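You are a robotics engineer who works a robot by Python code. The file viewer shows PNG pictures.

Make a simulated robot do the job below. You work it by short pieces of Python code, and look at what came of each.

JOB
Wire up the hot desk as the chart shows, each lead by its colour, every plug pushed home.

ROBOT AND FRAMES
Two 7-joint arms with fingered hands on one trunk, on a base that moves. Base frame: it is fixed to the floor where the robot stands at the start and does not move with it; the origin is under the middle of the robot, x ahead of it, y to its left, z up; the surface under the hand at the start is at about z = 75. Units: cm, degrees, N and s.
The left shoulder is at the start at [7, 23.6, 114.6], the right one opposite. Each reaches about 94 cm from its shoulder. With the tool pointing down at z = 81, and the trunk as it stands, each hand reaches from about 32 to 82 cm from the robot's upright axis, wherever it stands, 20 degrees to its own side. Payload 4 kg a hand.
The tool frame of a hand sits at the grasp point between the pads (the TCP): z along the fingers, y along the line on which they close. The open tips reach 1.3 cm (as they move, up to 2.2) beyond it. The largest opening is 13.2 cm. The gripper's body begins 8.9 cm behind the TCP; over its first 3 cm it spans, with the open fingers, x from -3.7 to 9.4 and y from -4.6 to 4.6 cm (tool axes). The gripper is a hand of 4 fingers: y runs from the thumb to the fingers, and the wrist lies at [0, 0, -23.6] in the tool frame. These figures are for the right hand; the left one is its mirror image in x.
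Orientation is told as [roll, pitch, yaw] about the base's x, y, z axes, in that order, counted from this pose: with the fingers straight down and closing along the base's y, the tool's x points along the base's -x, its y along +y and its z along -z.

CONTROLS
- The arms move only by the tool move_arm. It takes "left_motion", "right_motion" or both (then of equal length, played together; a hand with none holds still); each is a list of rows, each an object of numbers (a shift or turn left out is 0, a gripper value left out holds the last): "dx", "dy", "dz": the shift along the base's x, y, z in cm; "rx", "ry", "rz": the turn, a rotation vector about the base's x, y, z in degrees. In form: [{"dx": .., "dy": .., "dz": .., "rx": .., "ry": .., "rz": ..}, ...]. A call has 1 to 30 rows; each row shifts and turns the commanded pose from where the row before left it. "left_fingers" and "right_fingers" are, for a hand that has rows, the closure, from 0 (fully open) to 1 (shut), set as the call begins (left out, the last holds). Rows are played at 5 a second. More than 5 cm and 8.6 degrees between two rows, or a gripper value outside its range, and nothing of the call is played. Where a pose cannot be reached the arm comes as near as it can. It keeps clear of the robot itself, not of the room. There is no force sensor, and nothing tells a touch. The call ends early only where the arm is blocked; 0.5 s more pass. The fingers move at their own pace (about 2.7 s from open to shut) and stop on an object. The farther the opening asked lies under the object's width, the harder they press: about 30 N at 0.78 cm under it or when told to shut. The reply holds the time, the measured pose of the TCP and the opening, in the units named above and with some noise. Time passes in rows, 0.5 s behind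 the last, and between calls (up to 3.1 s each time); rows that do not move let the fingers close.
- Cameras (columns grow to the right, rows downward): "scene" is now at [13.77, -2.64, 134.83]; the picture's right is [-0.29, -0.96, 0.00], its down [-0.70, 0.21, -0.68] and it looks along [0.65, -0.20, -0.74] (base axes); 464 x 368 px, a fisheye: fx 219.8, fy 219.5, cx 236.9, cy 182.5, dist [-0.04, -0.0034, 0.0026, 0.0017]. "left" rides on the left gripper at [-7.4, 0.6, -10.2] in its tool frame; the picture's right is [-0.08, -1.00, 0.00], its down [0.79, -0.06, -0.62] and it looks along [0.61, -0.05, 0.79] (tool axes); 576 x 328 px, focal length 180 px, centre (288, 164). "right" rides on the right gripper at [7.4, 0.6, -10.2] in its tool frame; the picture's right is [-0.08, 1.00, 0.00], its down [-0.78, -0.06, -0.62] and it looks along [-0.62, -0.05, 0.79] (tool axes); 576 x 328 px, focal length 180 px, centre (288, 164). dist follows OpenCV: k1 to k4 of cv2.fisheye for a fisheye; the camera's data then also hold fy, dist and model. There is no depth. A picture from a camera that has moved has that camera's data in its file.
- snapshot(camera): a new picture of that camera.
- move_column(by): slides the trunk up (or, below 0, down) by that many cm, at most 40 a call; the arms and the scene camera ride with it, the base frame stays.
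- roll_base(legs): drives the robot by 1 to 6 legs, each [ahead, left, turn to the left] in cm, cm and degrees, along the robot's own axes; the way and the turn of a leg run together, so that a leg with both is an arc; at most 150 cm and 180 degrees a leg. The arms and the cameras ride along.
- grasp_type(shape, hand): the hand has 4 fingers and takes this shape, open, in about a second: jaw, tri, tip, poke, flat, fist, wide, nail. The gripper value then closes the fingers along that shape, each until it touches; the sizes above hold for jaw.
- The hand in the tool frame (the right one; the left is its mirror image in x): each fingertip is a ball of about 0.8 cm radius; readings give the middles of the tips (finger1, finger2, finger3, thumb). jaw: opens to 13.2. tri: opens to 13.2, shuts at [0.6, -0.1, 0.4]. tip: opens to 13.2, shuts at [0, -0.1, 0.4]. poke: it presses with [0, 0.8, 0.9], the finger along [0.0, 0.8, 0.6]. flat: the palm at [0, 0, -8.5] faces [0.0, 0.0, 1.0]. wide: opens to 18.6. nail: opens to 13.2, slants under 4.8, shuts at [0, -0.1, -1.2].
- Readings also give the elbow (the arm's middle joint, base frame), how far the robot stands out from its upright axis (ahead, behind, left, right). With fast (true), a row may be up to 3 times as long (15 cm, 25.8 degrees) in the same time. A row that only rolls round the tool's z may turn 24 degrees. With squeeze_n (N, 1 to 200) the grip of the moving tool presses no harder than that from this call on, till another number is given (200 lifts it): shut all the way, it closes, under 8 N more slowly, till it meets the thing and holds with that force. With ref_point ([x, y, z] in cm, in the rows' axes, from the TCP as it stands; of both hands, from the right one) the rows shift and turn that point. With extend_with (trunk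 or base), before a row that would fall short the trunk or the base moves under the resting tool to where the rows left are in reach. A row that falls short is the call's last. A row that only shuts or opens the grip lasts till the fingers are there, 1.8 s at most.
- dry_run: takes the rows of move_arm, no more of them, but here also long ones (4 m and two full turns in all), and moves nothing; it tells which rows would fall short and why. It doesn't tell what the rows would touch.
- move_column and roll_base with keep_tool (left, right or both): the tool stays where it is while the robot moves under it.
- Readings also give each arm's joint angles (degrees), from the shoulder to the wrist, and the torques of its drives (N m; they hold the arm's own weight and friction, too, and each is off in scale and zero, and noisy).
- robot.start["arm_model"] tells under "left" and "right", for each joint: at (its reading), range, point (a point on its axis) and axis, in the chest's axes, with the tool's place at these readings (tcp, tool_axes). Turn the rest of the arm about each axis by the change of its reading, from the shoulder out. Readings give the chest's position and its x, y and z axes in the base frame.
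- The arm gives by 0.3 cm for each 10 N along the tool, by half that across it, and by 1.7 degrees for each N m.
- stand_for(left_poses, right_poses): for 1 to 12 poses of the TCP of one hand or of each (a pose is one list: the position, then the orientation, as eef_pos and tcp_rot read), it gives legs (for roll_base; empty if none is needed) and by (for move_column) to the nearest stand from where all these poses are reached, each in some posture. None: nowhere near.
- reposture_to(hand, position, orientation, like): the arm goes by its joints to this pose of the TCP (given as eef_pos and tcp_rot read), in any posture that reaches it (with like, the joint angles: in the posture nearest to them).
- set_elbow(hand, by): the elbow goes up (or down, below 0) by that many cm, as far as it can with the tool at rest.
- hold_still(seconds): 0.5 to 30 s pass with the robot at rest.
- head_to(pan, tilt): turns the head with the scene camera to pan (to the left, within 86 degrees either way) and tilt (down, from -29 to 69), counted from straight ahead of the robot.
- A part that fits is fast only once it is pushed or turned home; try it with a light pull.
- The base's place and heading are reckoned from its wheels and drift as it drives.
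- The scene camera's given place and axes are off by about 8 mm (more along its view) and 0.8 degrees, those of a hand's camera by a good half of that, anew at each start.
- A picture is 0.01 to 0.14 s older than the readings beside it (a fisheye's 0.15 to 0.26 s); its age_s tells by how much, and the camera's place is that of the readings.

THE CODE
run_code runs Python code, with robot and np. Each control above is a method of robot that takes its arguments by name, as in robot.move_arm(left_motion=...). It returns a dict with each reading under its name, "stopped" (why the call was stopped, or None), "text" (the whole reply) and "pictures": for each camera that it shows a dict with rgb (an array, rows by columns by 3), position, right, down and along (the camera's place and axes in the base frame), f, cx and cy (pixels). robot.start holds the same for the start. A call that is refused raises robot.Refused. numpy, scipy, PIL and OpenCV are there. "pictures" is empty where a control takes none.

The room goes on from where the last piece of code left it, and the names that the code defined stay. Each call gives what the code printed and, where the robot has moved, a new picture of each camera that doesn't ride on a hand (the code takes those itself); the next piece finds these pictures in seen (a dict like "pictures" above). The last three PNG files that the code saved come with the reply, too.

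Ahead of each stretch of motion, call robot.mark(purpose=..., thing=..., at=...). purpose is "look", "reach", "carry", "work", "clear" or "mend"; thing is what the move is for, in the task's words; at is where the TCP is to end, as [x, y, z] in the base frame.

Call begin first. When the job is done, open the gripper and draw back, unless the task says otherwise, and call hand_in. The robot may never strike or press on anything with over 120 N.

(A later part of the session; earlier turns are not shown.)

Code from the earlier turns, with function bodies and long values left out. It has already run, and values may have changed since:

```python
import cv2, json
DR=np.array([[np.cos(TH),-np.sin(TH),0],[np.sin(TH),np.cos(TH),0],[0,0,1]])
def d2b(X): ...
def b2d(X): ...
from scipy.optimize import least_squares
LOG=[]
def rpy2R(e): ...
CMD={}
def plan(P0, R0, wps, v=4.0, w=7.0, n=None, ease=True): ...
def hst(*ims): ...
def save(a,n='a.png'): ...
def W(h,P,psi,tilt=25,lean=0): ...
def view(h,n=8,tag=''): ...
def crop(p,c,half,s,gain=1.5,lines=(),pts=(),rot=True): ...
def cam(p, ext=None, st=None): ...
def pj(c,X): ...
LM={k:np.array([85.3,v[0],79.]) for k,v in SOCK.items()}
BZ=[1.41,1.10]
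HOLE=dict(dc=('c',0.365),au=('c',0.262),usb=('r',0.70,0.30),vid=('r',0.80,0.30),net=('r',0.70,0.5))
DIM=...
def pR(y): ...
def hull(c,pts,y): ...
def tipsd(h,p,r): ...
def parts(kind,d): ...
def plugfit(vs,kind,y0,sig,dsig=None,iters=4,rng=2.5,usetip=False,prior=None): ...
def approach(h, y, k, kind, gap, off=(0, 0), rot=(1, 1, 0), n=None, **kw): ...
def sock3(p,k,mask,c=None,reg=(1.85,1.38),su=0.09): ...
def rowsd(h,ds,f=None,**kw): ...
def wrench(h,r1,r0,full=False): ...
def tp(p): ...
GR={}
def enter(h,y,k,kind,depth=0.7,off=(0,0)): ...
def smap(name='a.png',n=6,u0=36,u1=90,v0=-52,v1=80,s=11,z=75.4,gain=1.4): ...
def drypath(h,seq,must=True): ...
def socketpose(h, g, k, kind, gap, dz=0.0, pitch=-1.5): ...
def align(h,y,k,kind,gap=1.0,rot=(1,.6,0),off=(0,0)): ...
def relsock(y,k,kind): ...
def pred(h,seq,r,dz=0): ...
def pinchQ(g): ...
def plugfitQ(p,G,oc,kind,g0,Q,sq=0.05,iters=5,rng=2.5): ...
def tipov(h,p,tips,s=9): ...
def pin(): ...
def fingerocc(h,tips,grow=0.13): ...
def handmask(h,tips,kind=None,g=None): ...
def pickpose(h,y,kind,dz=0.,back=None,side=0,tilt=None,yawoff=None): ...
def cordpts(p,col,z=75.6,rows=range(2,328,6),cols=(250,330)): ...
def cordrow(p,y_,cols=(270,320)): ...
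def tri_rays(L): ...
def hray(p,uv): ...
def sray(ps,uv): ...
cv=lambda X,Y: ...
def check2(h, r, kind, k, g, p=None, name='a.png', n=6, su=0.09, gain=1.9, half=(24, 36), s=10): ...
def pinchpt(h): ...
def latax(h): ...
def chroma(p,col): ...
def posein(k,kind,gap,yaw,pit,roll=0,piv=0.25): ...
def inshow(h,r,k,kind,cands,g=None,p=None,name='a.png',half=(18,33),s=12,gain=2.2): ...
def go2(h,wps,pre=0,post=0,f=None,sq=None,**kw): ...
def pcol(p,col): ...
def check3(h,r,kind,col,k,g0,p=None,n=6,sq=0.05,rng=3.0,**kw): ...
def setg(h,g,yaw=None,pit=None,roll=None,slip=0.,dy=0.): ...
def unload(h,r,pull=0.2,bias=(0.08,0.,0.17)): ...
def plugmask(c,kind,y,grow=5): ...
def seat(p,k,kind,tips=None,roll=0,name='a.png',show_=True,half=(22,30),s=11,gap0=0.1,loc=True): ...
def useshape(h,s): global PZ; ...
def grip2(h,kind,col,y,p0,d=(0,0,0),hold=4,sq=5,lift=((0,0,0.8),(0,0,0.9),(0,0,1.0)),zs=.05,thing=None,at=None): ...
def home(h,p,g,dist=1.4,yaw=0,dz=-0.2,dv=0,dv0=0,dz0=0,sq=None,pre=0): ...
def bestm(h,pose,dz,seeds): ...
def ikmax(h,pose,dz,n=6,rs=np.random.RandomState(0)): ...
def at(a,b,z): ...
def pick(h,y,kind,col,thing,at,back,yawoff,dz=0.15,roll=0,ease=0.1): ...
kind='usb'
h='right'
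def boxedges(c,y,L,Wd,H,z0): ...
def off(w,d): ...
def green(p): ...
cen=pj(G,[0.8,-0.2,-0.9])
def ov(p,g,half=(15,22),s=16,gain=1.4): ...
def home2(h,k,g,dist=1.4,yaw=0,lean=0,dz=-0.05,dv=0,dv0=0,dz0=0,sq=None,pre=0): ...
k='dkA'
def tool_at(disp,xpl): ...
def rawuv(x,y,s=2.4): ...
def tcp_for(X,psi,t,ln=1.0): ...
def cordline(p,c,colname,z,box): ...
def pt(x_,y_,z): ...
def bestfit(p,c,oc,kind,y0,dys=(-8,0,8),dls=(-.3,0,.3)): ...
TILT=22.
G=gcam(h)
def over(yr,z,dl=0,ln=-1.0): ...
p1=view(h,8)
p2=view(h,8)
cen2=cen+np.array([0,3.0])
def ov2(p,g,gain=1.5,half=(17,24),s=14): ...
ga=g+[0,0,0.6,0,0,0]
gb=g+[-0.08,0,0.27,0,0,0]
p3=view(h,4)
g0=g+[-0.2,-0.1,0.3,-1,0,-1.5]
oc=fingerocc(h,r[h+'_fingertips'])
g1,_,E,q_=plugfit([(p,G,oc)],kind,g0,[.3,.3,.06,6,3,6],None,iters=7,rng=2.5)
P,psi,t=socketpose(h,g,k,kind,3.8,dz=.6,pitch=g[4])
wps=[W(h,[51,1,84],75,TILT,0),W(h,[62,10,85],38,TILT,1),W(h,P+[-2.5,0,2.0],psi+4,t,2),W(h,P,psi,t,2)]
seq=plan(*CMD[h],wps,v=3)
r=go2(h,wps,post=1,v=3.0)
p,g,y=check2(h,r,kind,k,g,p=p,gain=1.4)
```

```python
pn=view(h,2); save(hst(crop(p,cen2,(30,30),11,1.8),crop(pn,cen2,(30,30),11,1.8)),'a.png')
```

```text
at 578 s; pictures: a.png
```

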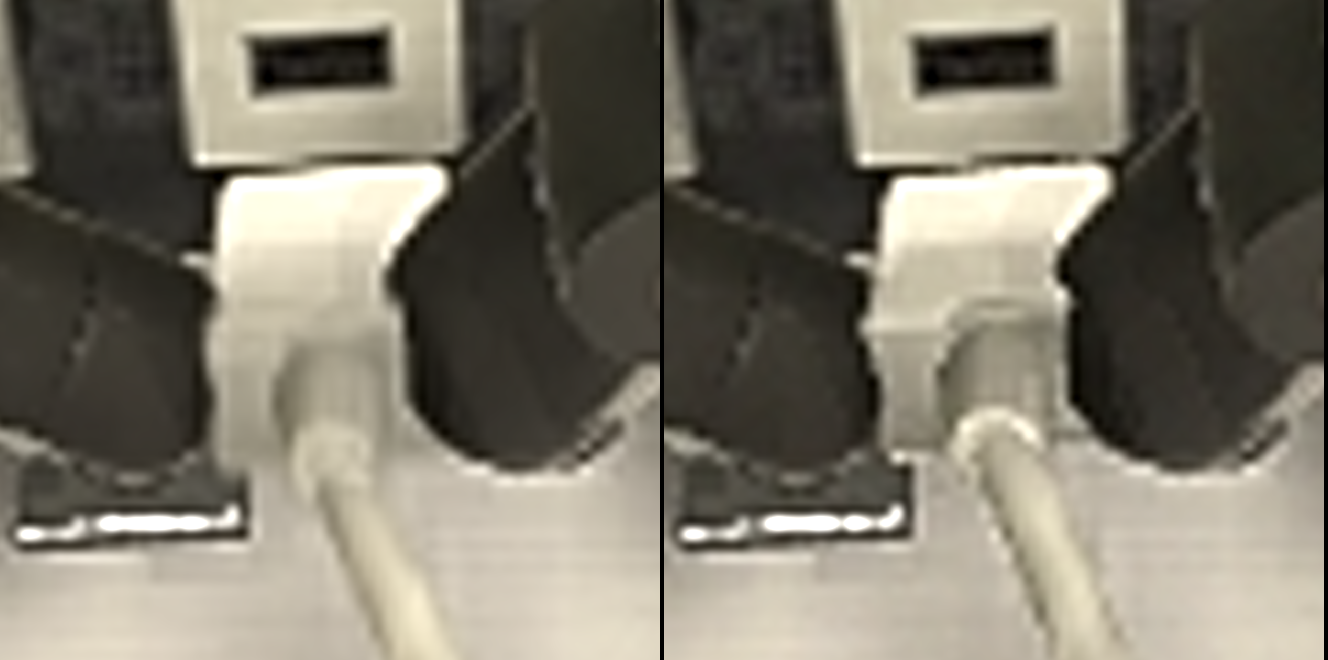

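```python
pn=view(h,6)
S=20; im=crop(pn,cen2+[0,1],(20,20),S,2.0); save(im,'a.png')
def c2raw(x,y,cc=cen2,half=30,s=11): return np.array([cc[0]+half-x/s,cc[1]+half-y/s])
L,Wd,H=DIM[kind][:3]
KP=[([0,Wd/2-.03,H/2-.03],c2raw(229,178)),([0,-Wd/2+.03,H/2-.03],c2raw(446,170)),([-L,0,0],c2raw(336,372)),([-L-1.12,0,0],c2raw(333,455))]
def res(x):
    e=[pj(G,x[:3]+pR(x)@np.array(a))-b for a,b in KP]
    a=pj(G,x[:3]+pR(x)@np.array([-L,0.5,-H/2+.03])); b=pj(G,x[:3]+pR(x)@np.array([-L,-0.5,-H/2+.03]))
    e.append(np.array([a[1]-c2raw(250,455)[1],b[1]-c2raw(410,438)[1]])); e.append(np.array([(x[0]-2.5)/1.5,0]))
    return np.concatenate(e)
s_=least_squares(res,g); gn=s_.x; print(gn.round(2),res(gn).round(1),pinchQ(gn).round(2))
save(hst(ov2(pn,gn,1.8),crop(pn,cen2,(17,24),14,1.8)),'b.png')
```

```text
[ 1.99 -0.35 -0.54 -3.25 11.19 -2.33] [-0.3 -0.1  0.3  0.3 -0.  -0.3 -0.   0.3  0.3 -0.4 -0.3  0. ] [-1.8   0.01 -0.28]
at 578 s; pictures: a.png, b.png
```

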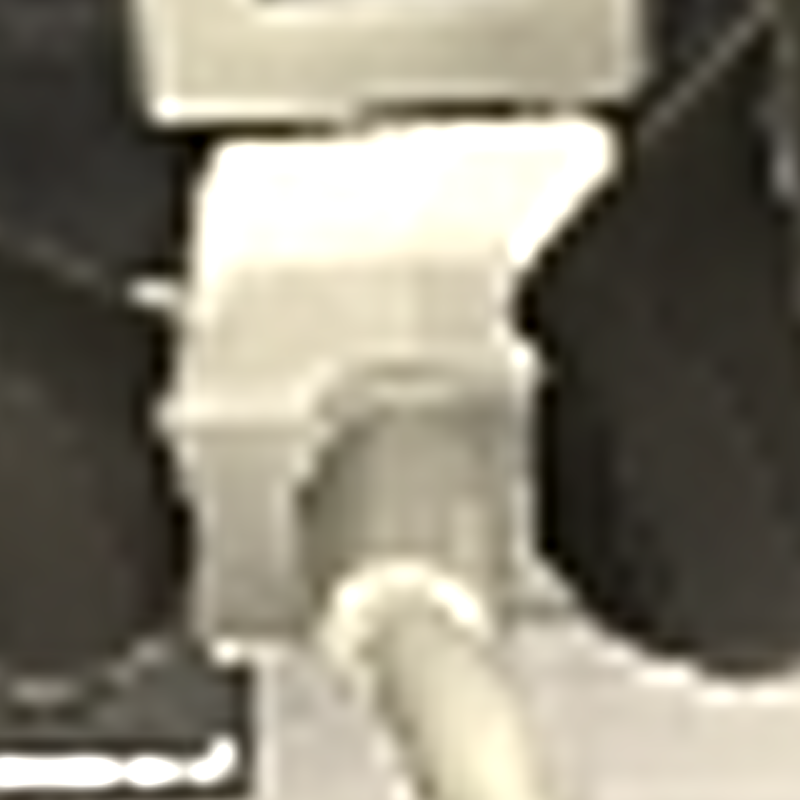

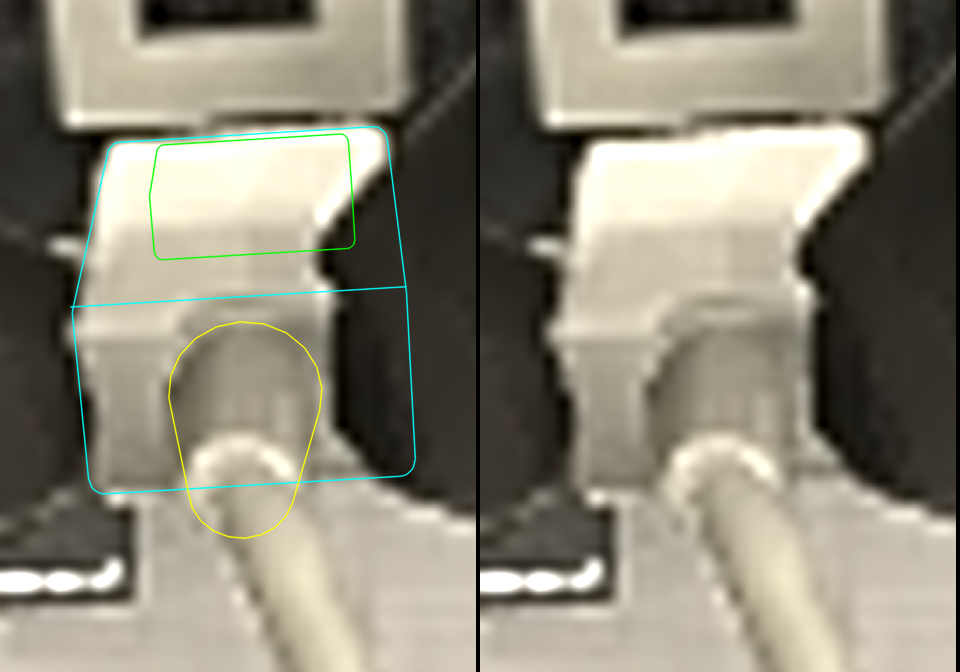

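```python
def kpfit(KP,extra,x0,xp=2.2,sx=0.08):
    def res(x):
        e=[pj(G,x[:3]+pR(x)@np.array(a))-b for a,b in KP]
        for a,b in extra: e.append([pj(G,x[:3]+pR(x)@np.array(a))[1]-b[1]])
        e.append([(x[0]-xp)/sx*0.3]); return np.concatenate(e)
    s_=least_squares(res,x0); return s_.x,s_.fun
ex=[([-L,0.5,-H/2+.03],c2raw(250,455)),([-L,-0.5,-H/2+.03],c2raw(410,438))]
gn,e_=kpfit(KP,ex,g); print(gn.round(2),e_.round(1),pinchQ(gn).round(2))
g=gn; GR[h]=pinchQ(g); p,g,y=check2(h,r,kind,k,g,p=pn,gain=1.4)
b=approach(h,y,k,kind,2.6,off=(0,0.3),rot=(1,.85,0)); seq=plan(*CMD[h],[b]); drypath(h,seq)
r=go2(h,[b],n=4,post=1); rf=r
p=view(h,6); p,g,y=check2(h,r,kind,k,g,p=p,gain=1.4); save(hst(ov2(p,g,1.6),crop(p,cen2,(17,24),14,1.6)),'b.png')
```

```text
[ 2.16 -0.36 -0.64 -3.27 10.66 -2.33] [-0.4 -0.1  0.4  0.3 -0.  -0.4 -0.   0.2  0.4 -0.4 -0.1] [-1.99  0.01 -0.2 ]
   sock3 dkA cam shift [-0.03  0.    0.05] [104. -79. -92.] res 7.9 hole px 64
   gap 4.77 tip [-3.93 -0.22  0.58] rear(v,z) [-0.19  1.16] ypr [-0.6 10.3 -0.2]
every row is in reach
t 578.8 None rows 5 pos [79.67 15.13 79.62] err [ 0.04 -0.09 -0.09] ang [ 3.3 31.3  1.3] w 1.35 q [2.0, 10.0, -43.0, 85.0, 26.0, -56.0, -64.0] tips [[2.29, 7.83, 0.27], [0.0, 1.03, 0.37], [-2.29, 7.72, 0.37], [0.05, -1.46, 0.21]]
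   sock3 dkA cam shift [-0.06  0.09  0.07] [ 85. -63. -67.] res 8.0 hole px 69
   gap 3.38 tip [-2.53 -0.09  0.12] rear(v,z) [-0.1   0.21] ypr [ 0.2  1.6 -0.5]
at 579 s; pictures: scene, a.png, b.png
```

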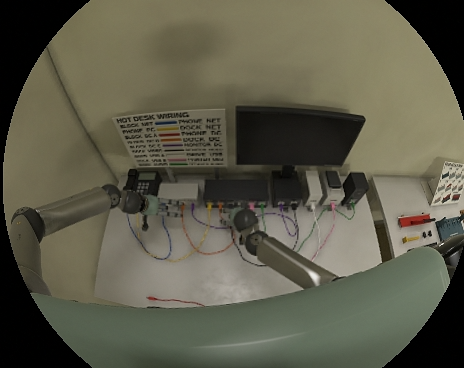

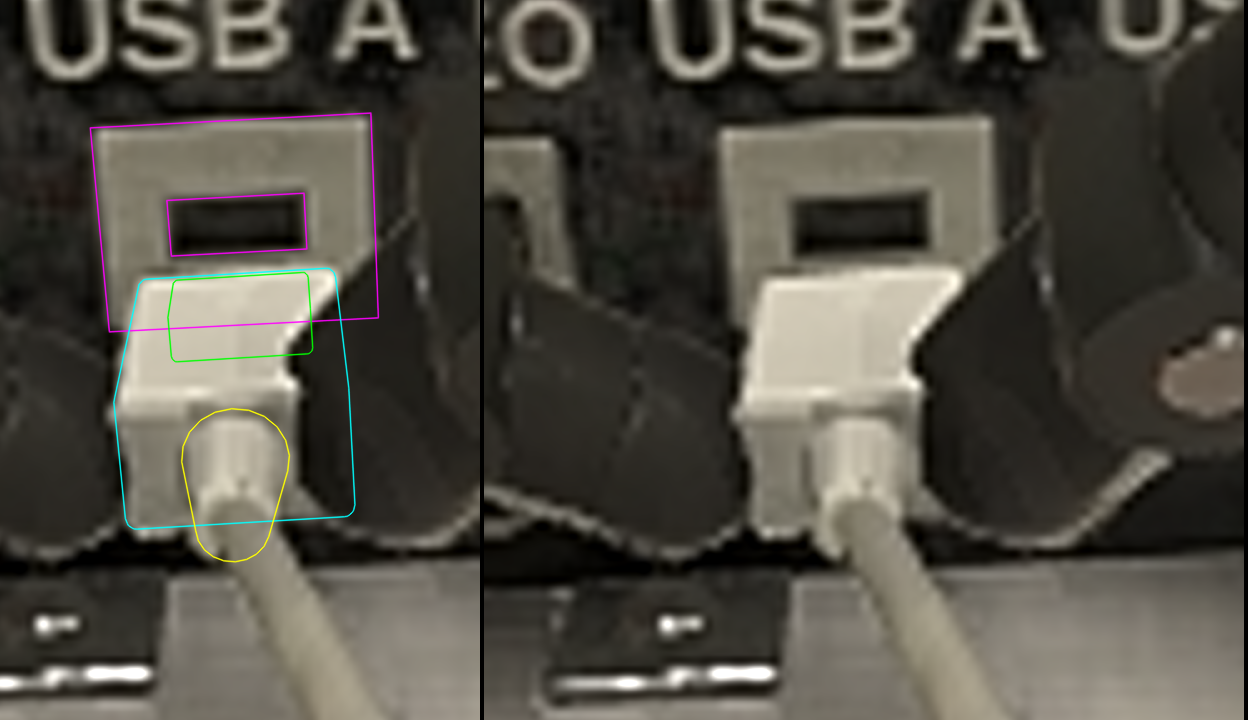

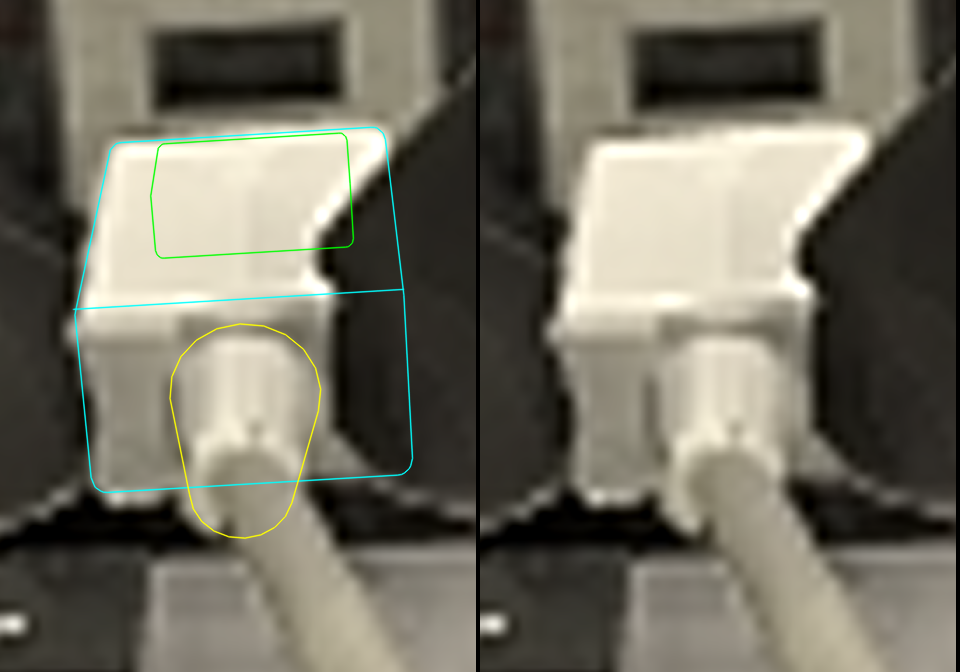

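```python
import inspect
print(DIM,HOLE,BZ,GR,TILT,g,y)
p,g,y=check2(h,LOG[-1],kind,k,g)
smap('b.png')
```

```text
{'dc': [2.56, 1.17, 1.17, 0.26, 1.0, 0.55, 0.55, 1.2, 0.38, 0.25], 'au': [2.52, 1.03, 1.08, 0.28, 1.4, 0.35, 0.35, 1.2, 0.4, 0.25], 'usb': [2.7, 1.65, 1.06, 0.08, 0.85, 1.2, 0.45, 1.12, 0.38, 0.24], 'vid': [2.71, 2.09, 1.19, 0.08, 0.9, 1.4, 0.45, 1.17, 0.41, 0.26], 'net': [2.76, 1.48, 1.2, 0.08, 1.2, 1.17, 0.8, 1.12, 0.39, 0.24]} {'dc': ('c', 0.365), 'au': ('c', 0.262), 'usb': ('r', 0.7, 0.3), 'vid': ('r', 0.8, 0.3), 'net': ('r', 0.7, 0.5)} [1.41, 1.1] {'left': array([-2.05054588,  0.01337744,  0.53794134]), 'right': array([-1.99382663,  0.00802734, -0.20170299])} 22.0 [ 2.1620965  -0.35945911 -0.63764946 -3.26804509 10.65932261 -2.3315025 ] [81.91361428 14.93819088 79.31432443  0.20217757  1.64038657 -0.45472523]
   sock3 dkA cam shift [-0.05  0.09  0.07] [ 85. -63. -68.] res 8.0 hole px 69
   gap 3.38 tip [-2.53 -0.09  0.12] rear(v,z) [-0.1   0.21] ypr [ 0.2  1.6 -0.5]
at 579 s; pictures: a.png, b.png
```

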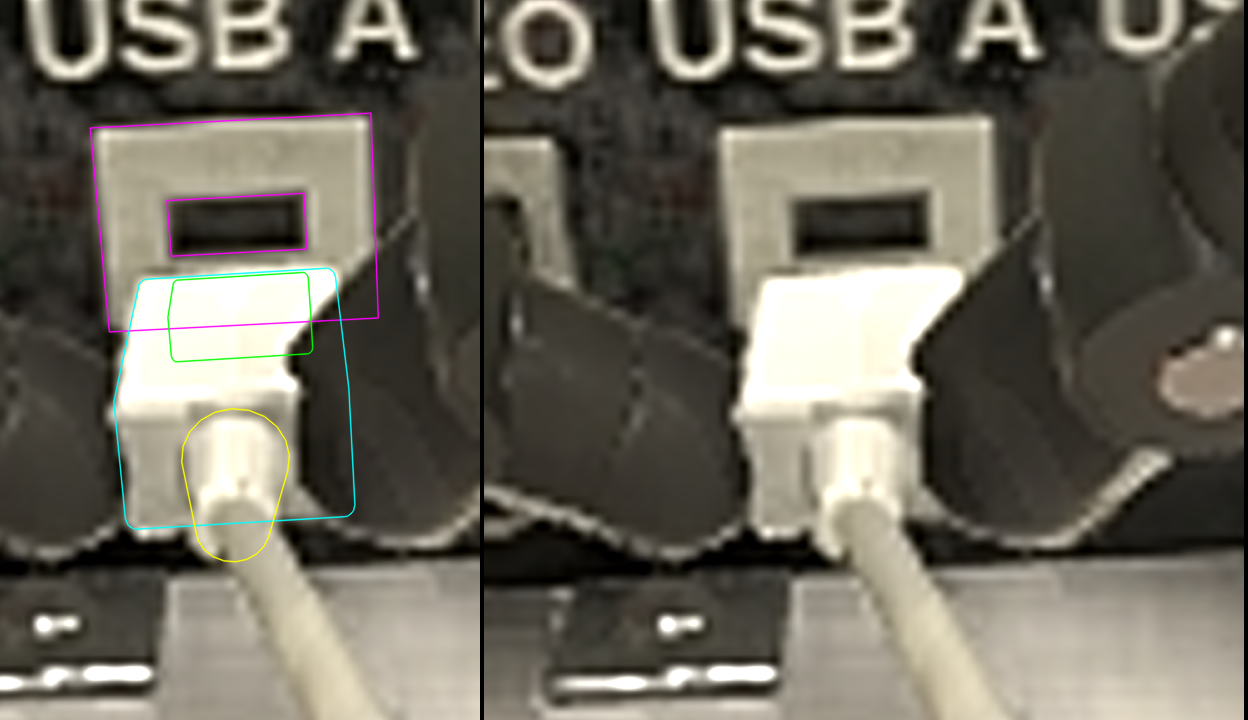

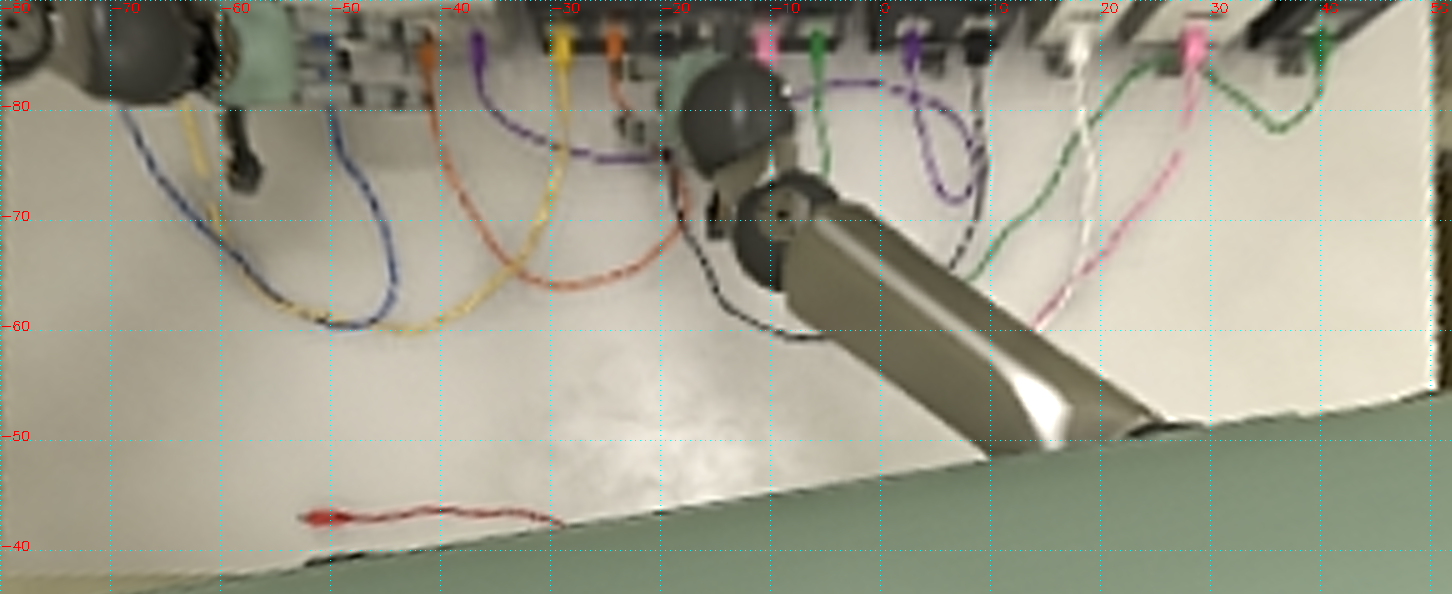

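```python
robot.mark(purpose='carry',thing='white lead, plug for the dock USB A',at=list(d2b([83,15,79.6])))
ym=y.copy(); ym[5]=-2.0
b=approach(h,ym,k,kind,0.65,off=(0,0.03),rot=(1,.5,1))
r=go2(h,[b],n=3,post=1)
print(wrench(h,r,rf))
p,g,y=check2(h,r,kind,k,g)
save(hst(ov2(p,g),crop(p,cen2,(75,38),9,1.8)),'b.png')
```

```text
t 579.8 None rows 4 pos [81.52 15.28 79.61] err [ 0.01 -0.03  0.03] ang [ 3.3 31.7  3.1] w 1.35 q [3.0, 8.0, -39.0, 84.0, 21.0, -54.0, -62.0] tips [[2.27, 7.68, 0.42], [0.0, 1.03, 0.37], [-2.29, 7.72, 0.37], [0.05, -1.46, 0.21]]
   push force (desk) [2.1 0.6 2. ] res [ 0.42 -1.    0.09 -0.2   0.07 -0.06  0.27]
[2.10819875 0.60853395 1.9749704 ]
   sock3 dkA cam shift [-0.02  0.08  0.03] [  51.  -34. 5606.] res 9.2 hole px 0
   gap 1.58 tip [-0.73 -0.    0.16] rear(v,z) [-0.01  0.22] ypr [0.2 1.  1.4]
at 580 s; pictures: scene, a.png, b.png
```

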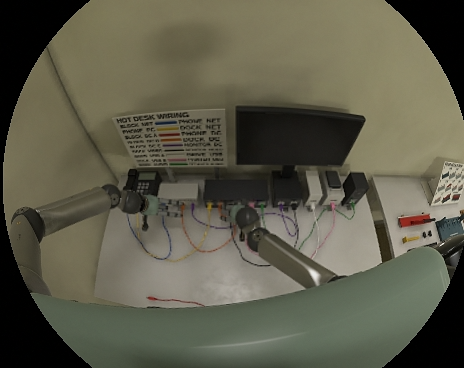

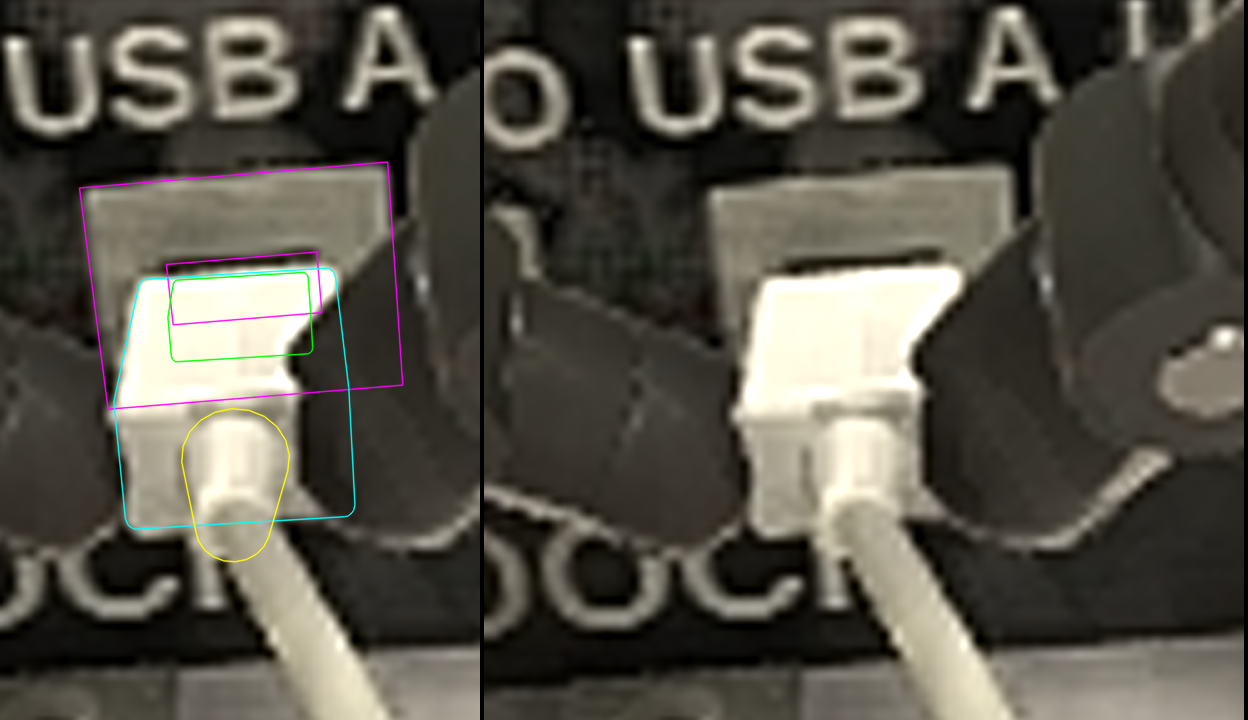

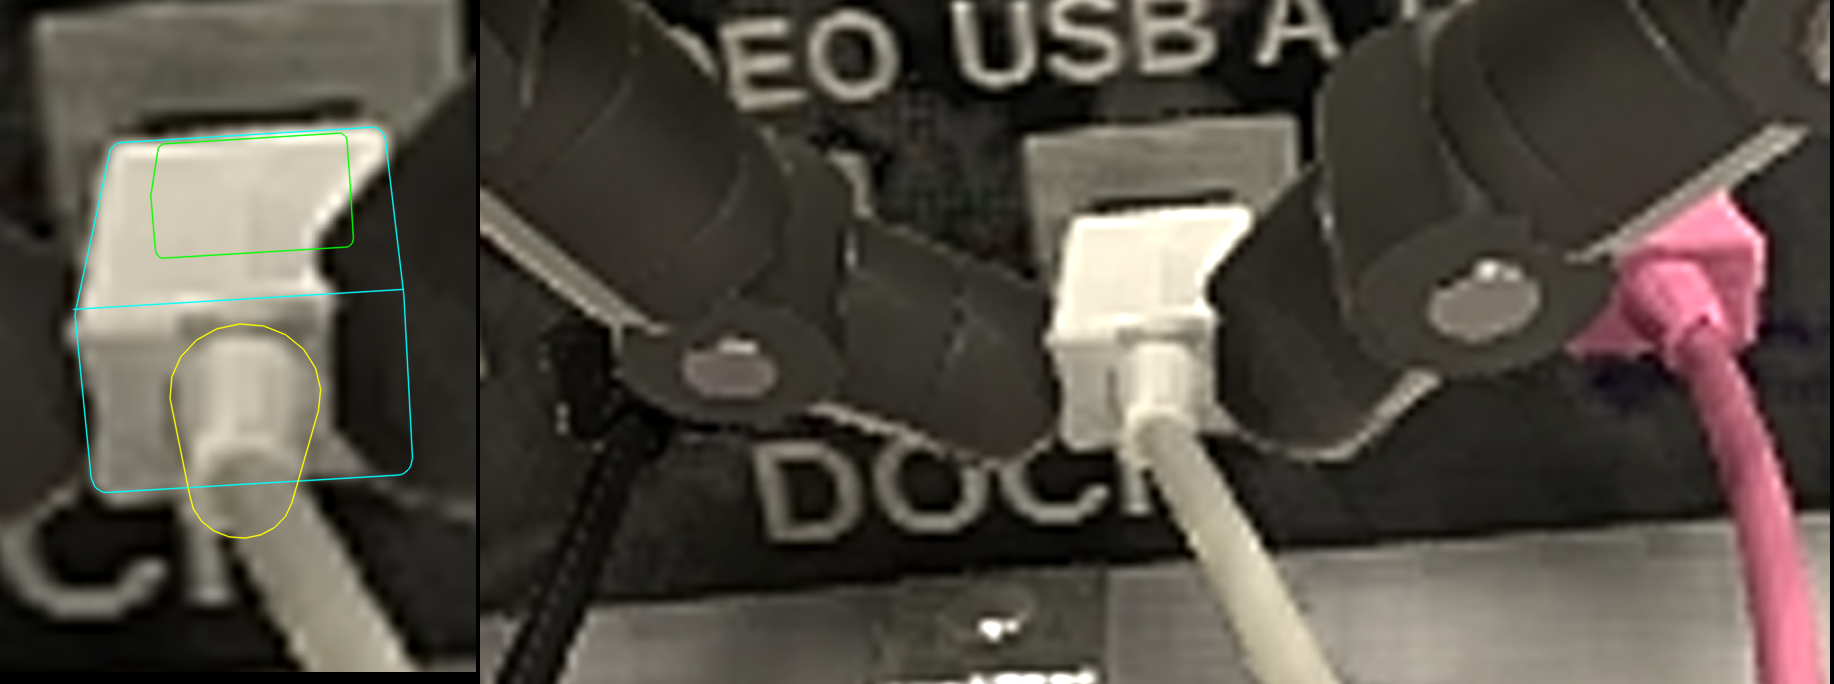

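```python
robot.mark(purpose='work',thing='white plug into the dock USB A',at=list(d2b([83.6,15.3,79.5])))
r=enter(h,y,k,kind,depth=.42,off=(0,.04))
F=wrench(h,r,rf)
p,g,y=check2(h,r,kind,k,g)
save(hst(ov2(p,g),crop(p,cen2,(75,38),9,1.8)),'b.png')
```

```text
t 581.3 None pos [82.17 15.29 79.35] err [-0.49 -0.02 -0.11] ang [ 3.6 32.   3. ] w 1.35 tips [[2.24, 7.66, 0.38], [0.0, 1.03, 0.37], [-2.29, 7.72, 0.37], [0.05, -1.46, 0.21]] tq [16.54, -2.14, 4.8, 9.68, 1.21, 2.73, 0.21]
   push force (desk) [11.5  2.3  1.1] res [ 0.63 -1.45  0.24 -0.3   0.09 -0.09  0.29]
   sock3 dkA cam shift [-0.01 -0.08  0.08] [  38.  -25. -178.] res 8.5 hole px 0
   gap 0.91 tip [-0.06  0.04 -0.1 ] rear(v,z) [ 0.02 -0.04] ypr [0.4 0.9 1.3]
at 581 s; pictures: scene, a.png, b.png
```

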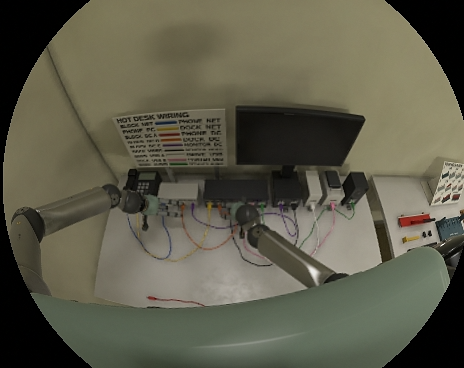

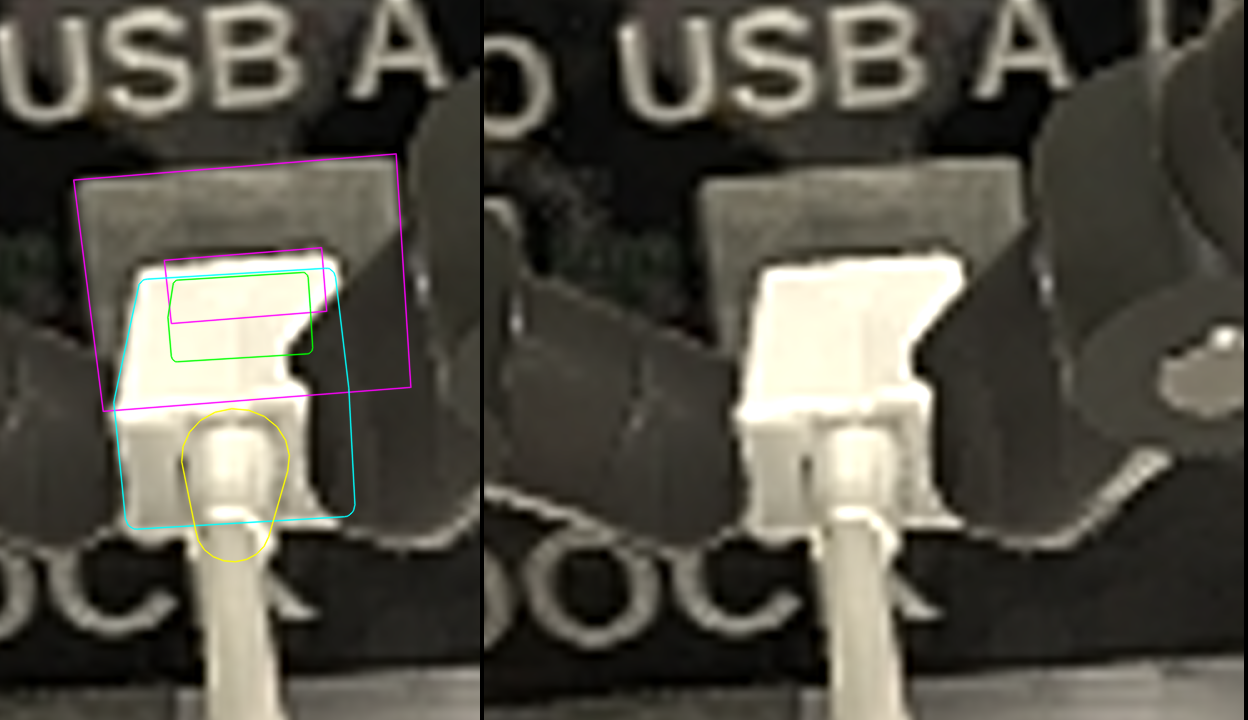

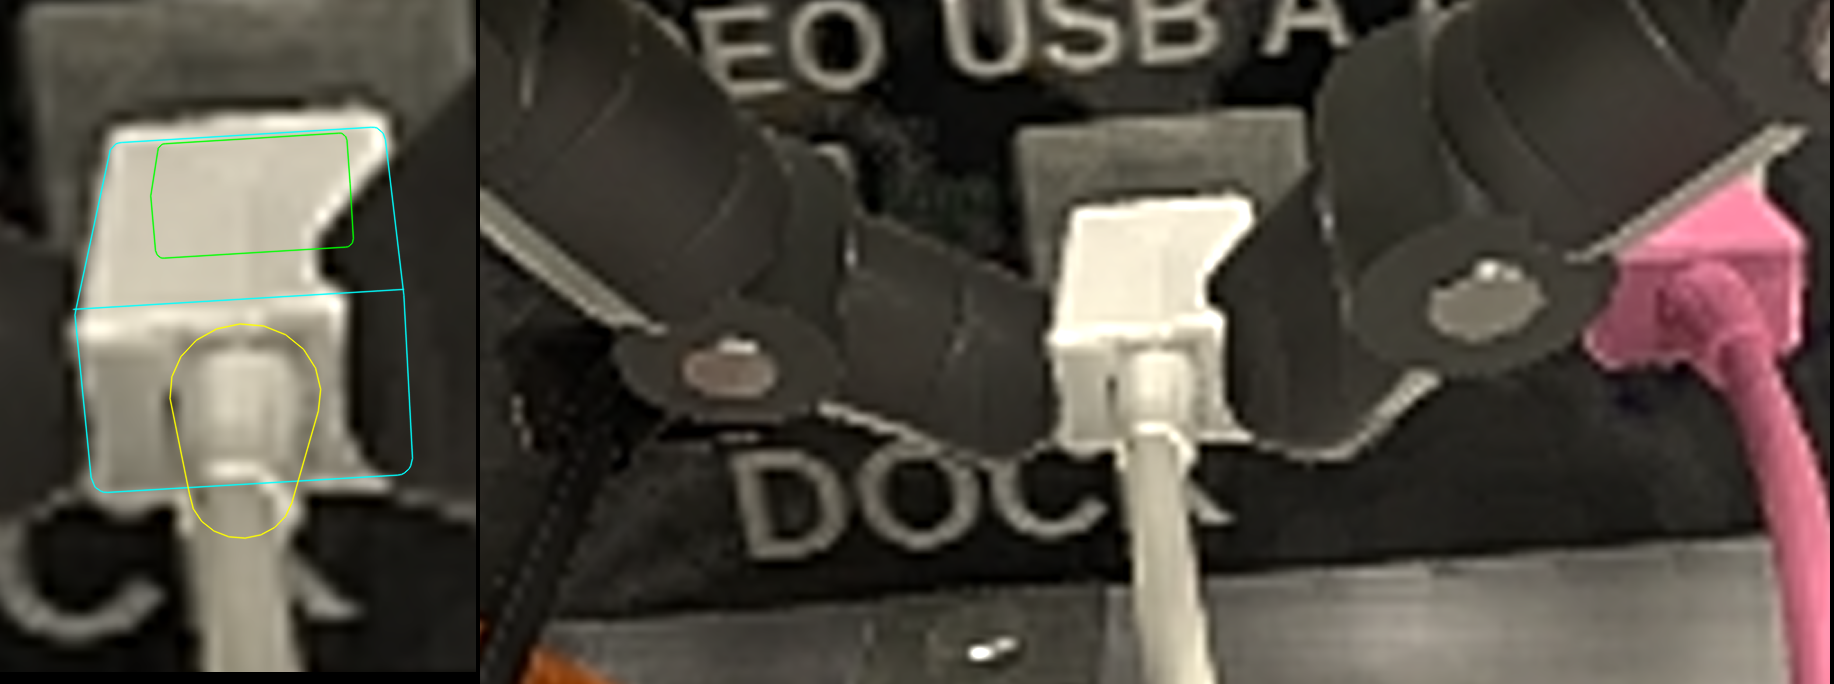

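```python
m=handmask(h,r[h+'_fingertips'],kind,g); c=sock3(p,k,m)
Rt=DR.T@rpy2R(r[h+'_tcp_rot']); Pt=b2d(r[h+'_eef_pos'])+(c[0]-cam(p)[0])
print(c, cen2)
def ray(c,px):
    d=np.array([(px[0]-p['cx'])/p['f'],(px[1]-p['cy'])/p['f'],1.]); return c[1]@d
for name,(X,Y) in dict(pin=(730,370),low1=(730,422),low0=(640,385),low2=(830,420),low3=(1020,462),tpin=(1487,303),tlow=(1487,375),tlow2=(1330,458)).items():
    px=np.array(cen2)+[(X-480)/9-75,Y/9-38]
    d=ray(c,px)
    for x0 in (0.8,0.):
        n=Rt[:,0]; t=((Pt+n*x0-c[0])@n)/(d@n); X3=c[0]+t*d
        print(name,x0,(X3-LM[k]).round(2),'tool',((X3-Pt)@Rt).round(2))
print((tipsd(h,p,r)+(c[0]-cam(p)[0])-LM[k]).round(2))
ls=[]
for kk,kd in [('dkVID','vid'),('dkDC','dc'),('dkB','usb')]:
    yy=np.r_[LM[kk]-[.1,0,0],0,0,0]
    for x in parts(kd,DIM[kd])[:3]:
        hh=hull(c,x,yy)[0]; ls.append((np.vstack([hh,hh[:1]]),(0,255,255)))
save(crop(p,np.array(cen2)+[-35,0],(110,55),7,2.4,ls))
```

```text
sock3 dkA cam shift [-0.01 -0.08  0.08] [  38.  -25. -178.] res 8.5 hole px 0
(array([70.11917541, 14.3108358 , 84.38127951]), array([[ 0.00504828,  0.34394051,  0.93897787],
       [ 0.99662329, -0.07868591,  0.02346386],
       [ 0.0819545 ,  0.93568876, -0.34317635]])) [293.24251817 153.61769013]
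pin 0.8 [-4.11 -3.15  0.46] tool [ 0.8  -3.25 -0.94]
pin 0.0 [-2.81 -3.44 -0.1 ] tool [ 0.   -3.64  0.2 ]
low1 0.8 [-4.46 -3.08  1.  ] tool [ 0.8  -3.12 -1.58]
low1 0.0 [-3.19 -3.36  0.51] tool [ 0.   -3.5  -0.51]
low0 0.8 [-4.14 -3.81  0.53] tool [ 0.8  -3.89 -1.07]
low0 0.0 [-2.84 -4.17 -0.02] tool [ 0.   -4.36  0.06]
low2 0.8 [-4.52 -2.36  1.07] tool [ 0.8  -2.4  -1.61]
low2 0.0 [-3.27 -2.56  0.59] tool [-0.   -2.7  -0.56]
low3 0.8 [-4.91 -1.04  1.63] tool [ 0.8  -1.03 -2.19]
low3 0.0 [-3.7  -1.08  1.21] tool [ 0.   -1.16 -1.2 ]
tpin 0.8 [-4.29  2.45  0.47] tool [ 0.8   2.35 -0.61]
tpin 0.0 [-3.01  2.82 -0.09] tool [0.   2.61 0.57]
tlow 0.8 [-4.75  2.22  1.21] tool [ 0.8   2.19 -1.49]
tlow 0.0 [-3.52  2.57  0.74] tool [ 0.    2.44 -0.42]
tlow2 0.8 [-5.11  1.    1.84] tool [ 0.8   1.03 -2.31]
tlow2 0.0 [-3.92  1.2   1.45] tool [-0.    1.14 -1.34]
[[-5.35  7.85 -0.91]
 [-3.03  1.3  -0.07]
 [-1.51  8.02  1.49]
 [-3.   -1.2  -0.09]]
at 581 s; pictures: a.png
```

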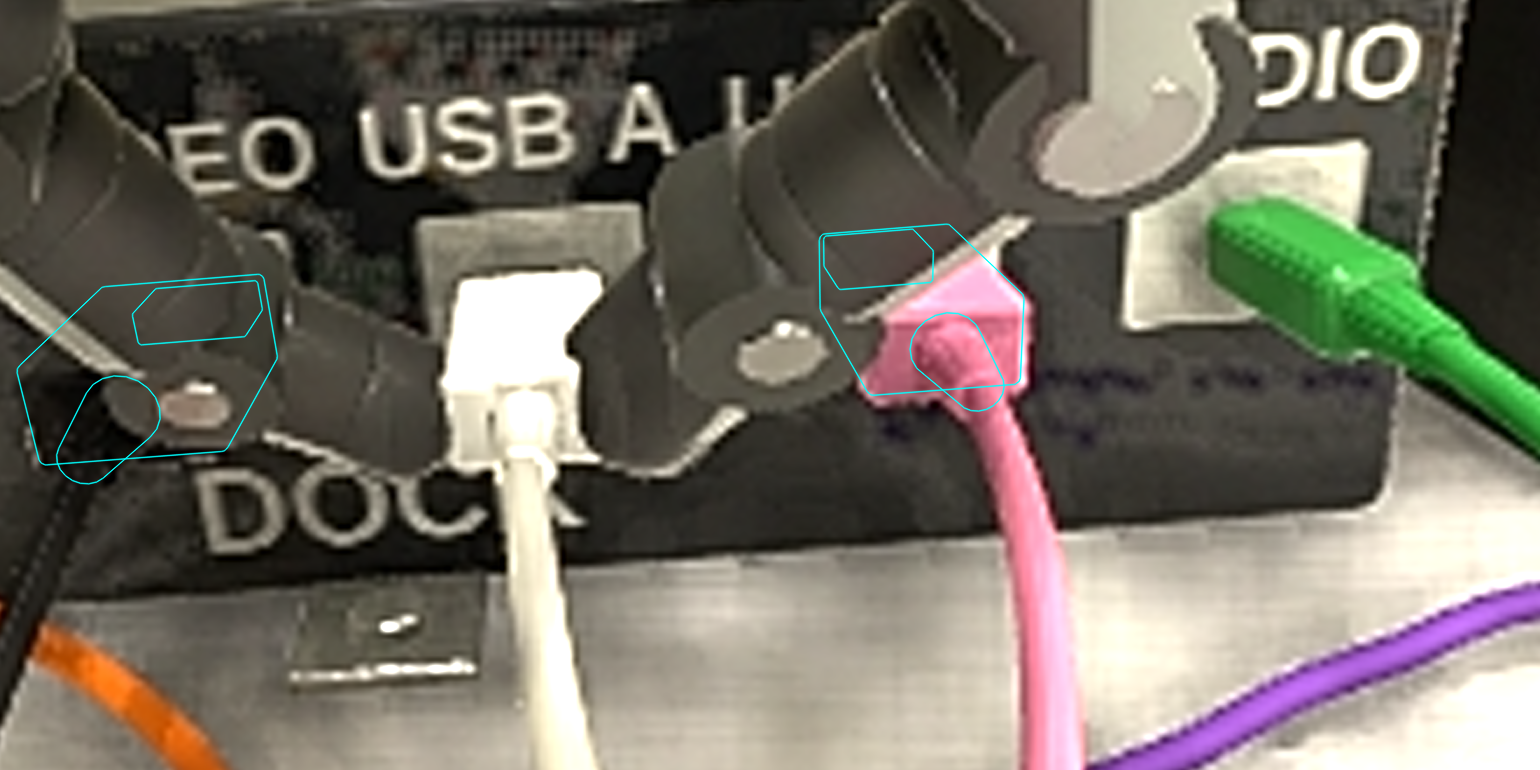

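```python
for name,(X,Y) in dict(pin=(730,370),low1=(730,422),low0=(640,385),low2=(830,420),low3=(1020,462),tpin=(1487,303),tlow=(1487,375),tlow2=(1330,458)).items():
    px=np.array(cen2)-[(X-480)/9-75,Y/9-38]
    d=ray(c,px)
    for x0 in (0.8,0.):
        n=Rt[:,0]; t=((Pt+n*x0-c[0])@n)/(d@n); X3=c[0]+t*d
        print(name,x0,(X3-LM[k]).round(2),'tool',((X3-Pt)@Rt).round(2))
```

```text
pin 0.8 [-4.44  3.06  0.68] tool [ 0.8   2.98 -0.82]
pin 0.0 [-3.18  3.5   0.14] tool [0.   3.31 0.34]
low1 0.8 [-4.09  3.26  0.1 ] tool [ 0.8   3.13 -0.13]
low1 0.0 [-2.78  3.73 -0.5 ] tool [-0.    3.48  1.1 ]
low0 0.8 [-4.42  3.74  0.6 ] tool [ 0.8   3.65 -0.69]
low0 0.0 [-3.15  4.27  0.06] tool [-0.    4.07  0.48]
low2 0.8 [-4.02  2.53  0.02] tool [ 0.8   2.39 -0.08]
low2 0.0 [-2.7   2.91 -0.59] tool [-0.    2.65  1.16]
low3 0.8 [-3.52  1.21 -0.71] tool [0.8  1.01 0.7 ]
low3 0.0 [-2.15  1.44 -1.4 ] tool [0.   1.11 2.03]
tpin 0.8 [-4.26 -2.45  0.67] tool [ 0.8  -2.52 -1.14]
tpin 0.0 [-2.98 -2.65  0.13] tool [-0.   -2.83 -0.03]
tlow 0.8 [-3.75 -2.51 -0.15] tool [ 0.8  -2.66 -0.19]
tlow 0.0 [-2.41 -2.73 -0.78] tool [ 0.   -2.99  1.04]
tlow2 0.8 [-3.24 -1.29 -1.03] tool [ 0.8  -1.52  0.92]
tlow2 0.0 [-1.84 -1.36 -1.76] tool [ 0.   -1.71  2.28]
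at 581 s; pictures: none, as the robot has not moved
```

```python
r,g=home2(h,k,g,dist=0.6,yaw=2.5,lean=1.0,dz=0.08,dz0=0.04,sq=18,pre=1)
F=wrench(h,r,rf)
p,g,y=check2(h,r,kind,k,g)
save(hst(ov2(p,g),crop(p,cen2,(75,38),9,1.8)),'b.png')
```

```text
t 583.0 None pos [82.57 15.12 79.33] err [-0.69 -0.17 -0.25] ang [ 5.9 31.9  4. ] w 1.31 tips [[2.26, 7.56, 0.53], [0.0, 1.03, 0.37], [-2.29, 7.72, 0.37], [-0.03, -1.39, 0.24]]
   push force (desk) [13.5  3.4  0. ] res [ 0.51 -0.18 -0.26 -0.09  0.01 -0.05  0.16]
   sock3 dkA cam shift [ 0.02  0.02 -0.04] [ 27. -16.   0.] res 8.0 hole px 0
   gap 0.2 tip [ 0.65  0.02 -0.16] rear(v,z) [ 0.01 -0.1 ] ypr [0.2 1.1 2.6]
at 583 s; pictures: scene, a.png, b.png
```

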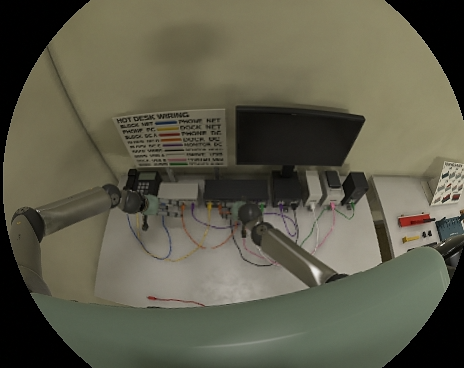

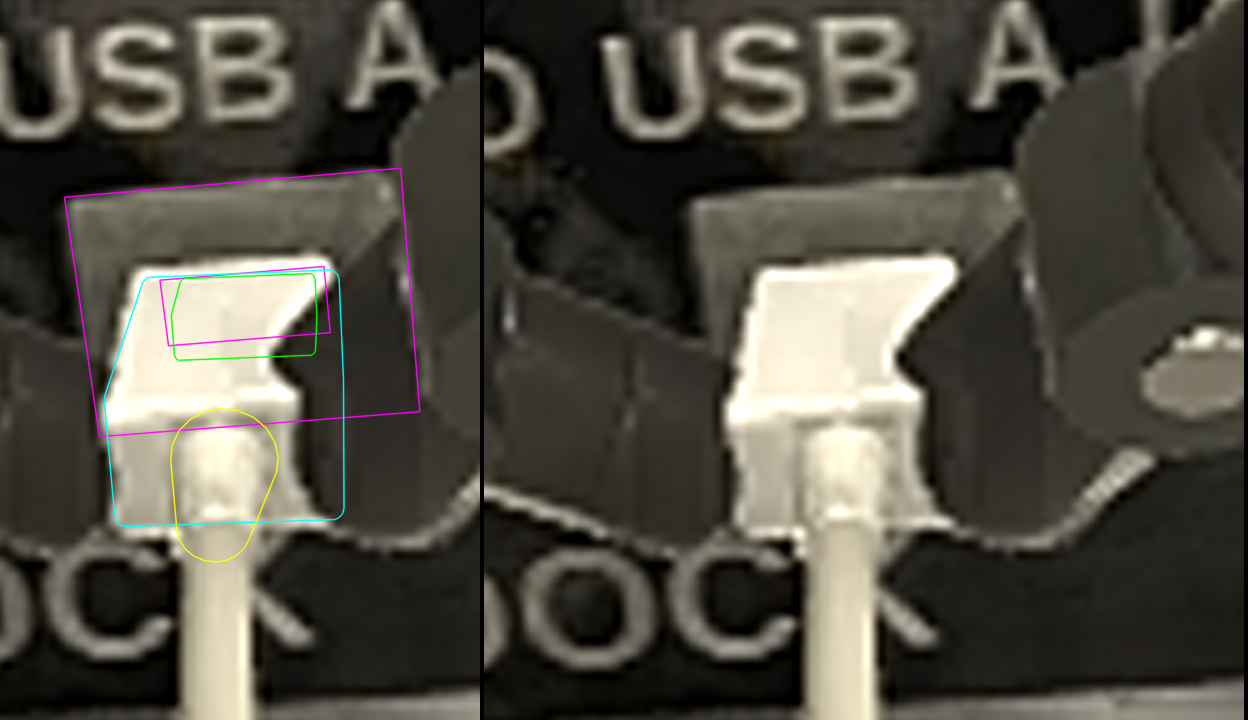

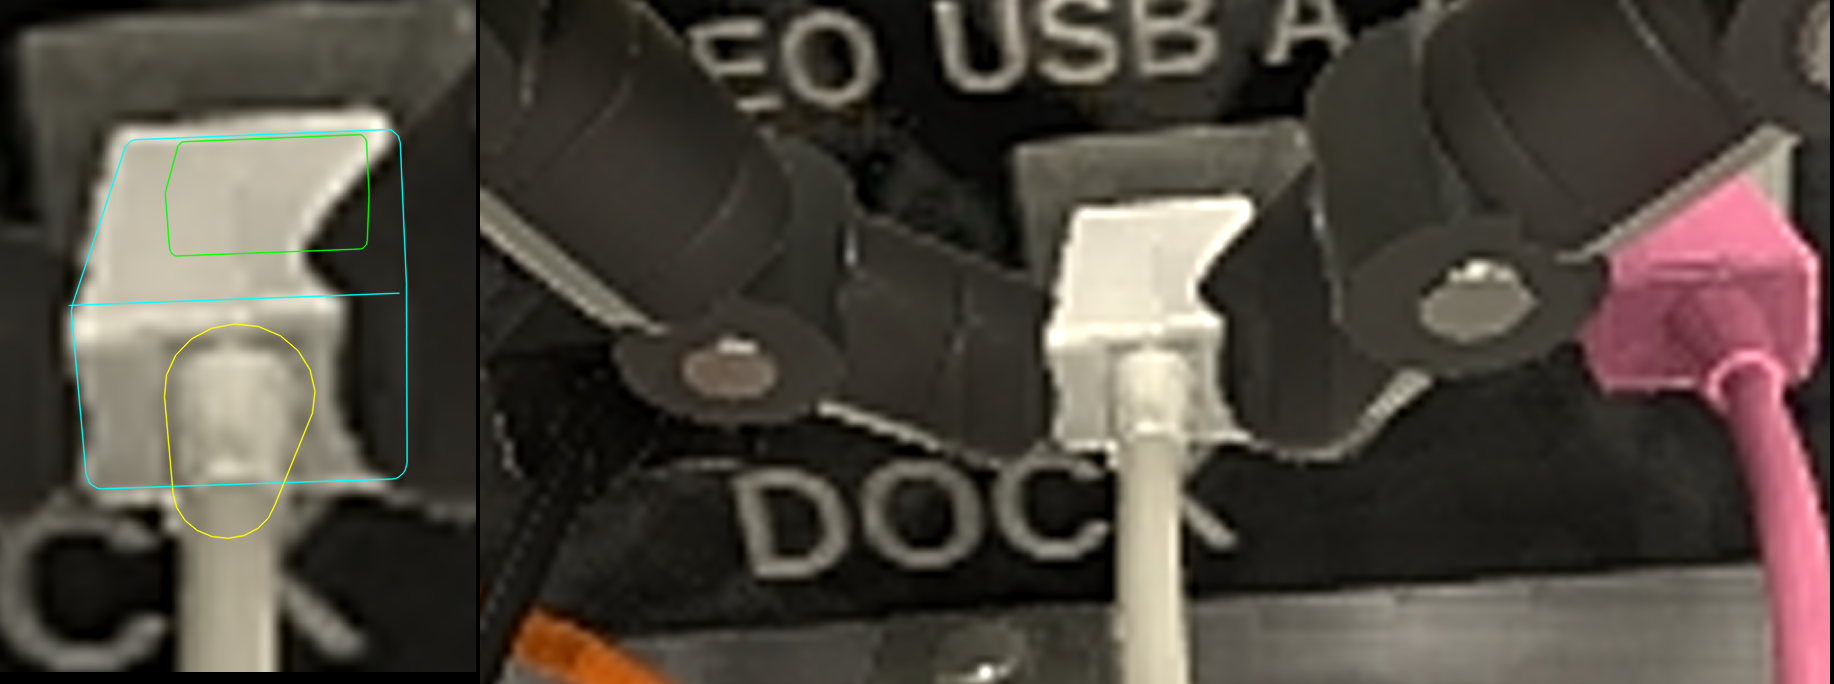

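```python
tp(p)
p,c=inshow(h,r,k,kind,[(0.1,0,0,2),(0.35,0,0,2)],g=g,gain=1.5)
```

```text
   tool [82.82 15.23 79.36] [ 5.8 31.9  4. ] cmd [83.26 15.29 79.58]
   sock3 dkA cam shift [ 0.02  0.02 -0.04] [ 27. -15.   0.] res 8.0 hole px 0
   tips rel. socket [[-4.86, 7.67, -0.97], [-2.37, 1.28, -0.1], [-1.11, 8.03, 1.58], [-2.17, -1.13, -0.14]]
at 583 s; pictures: a.png
```

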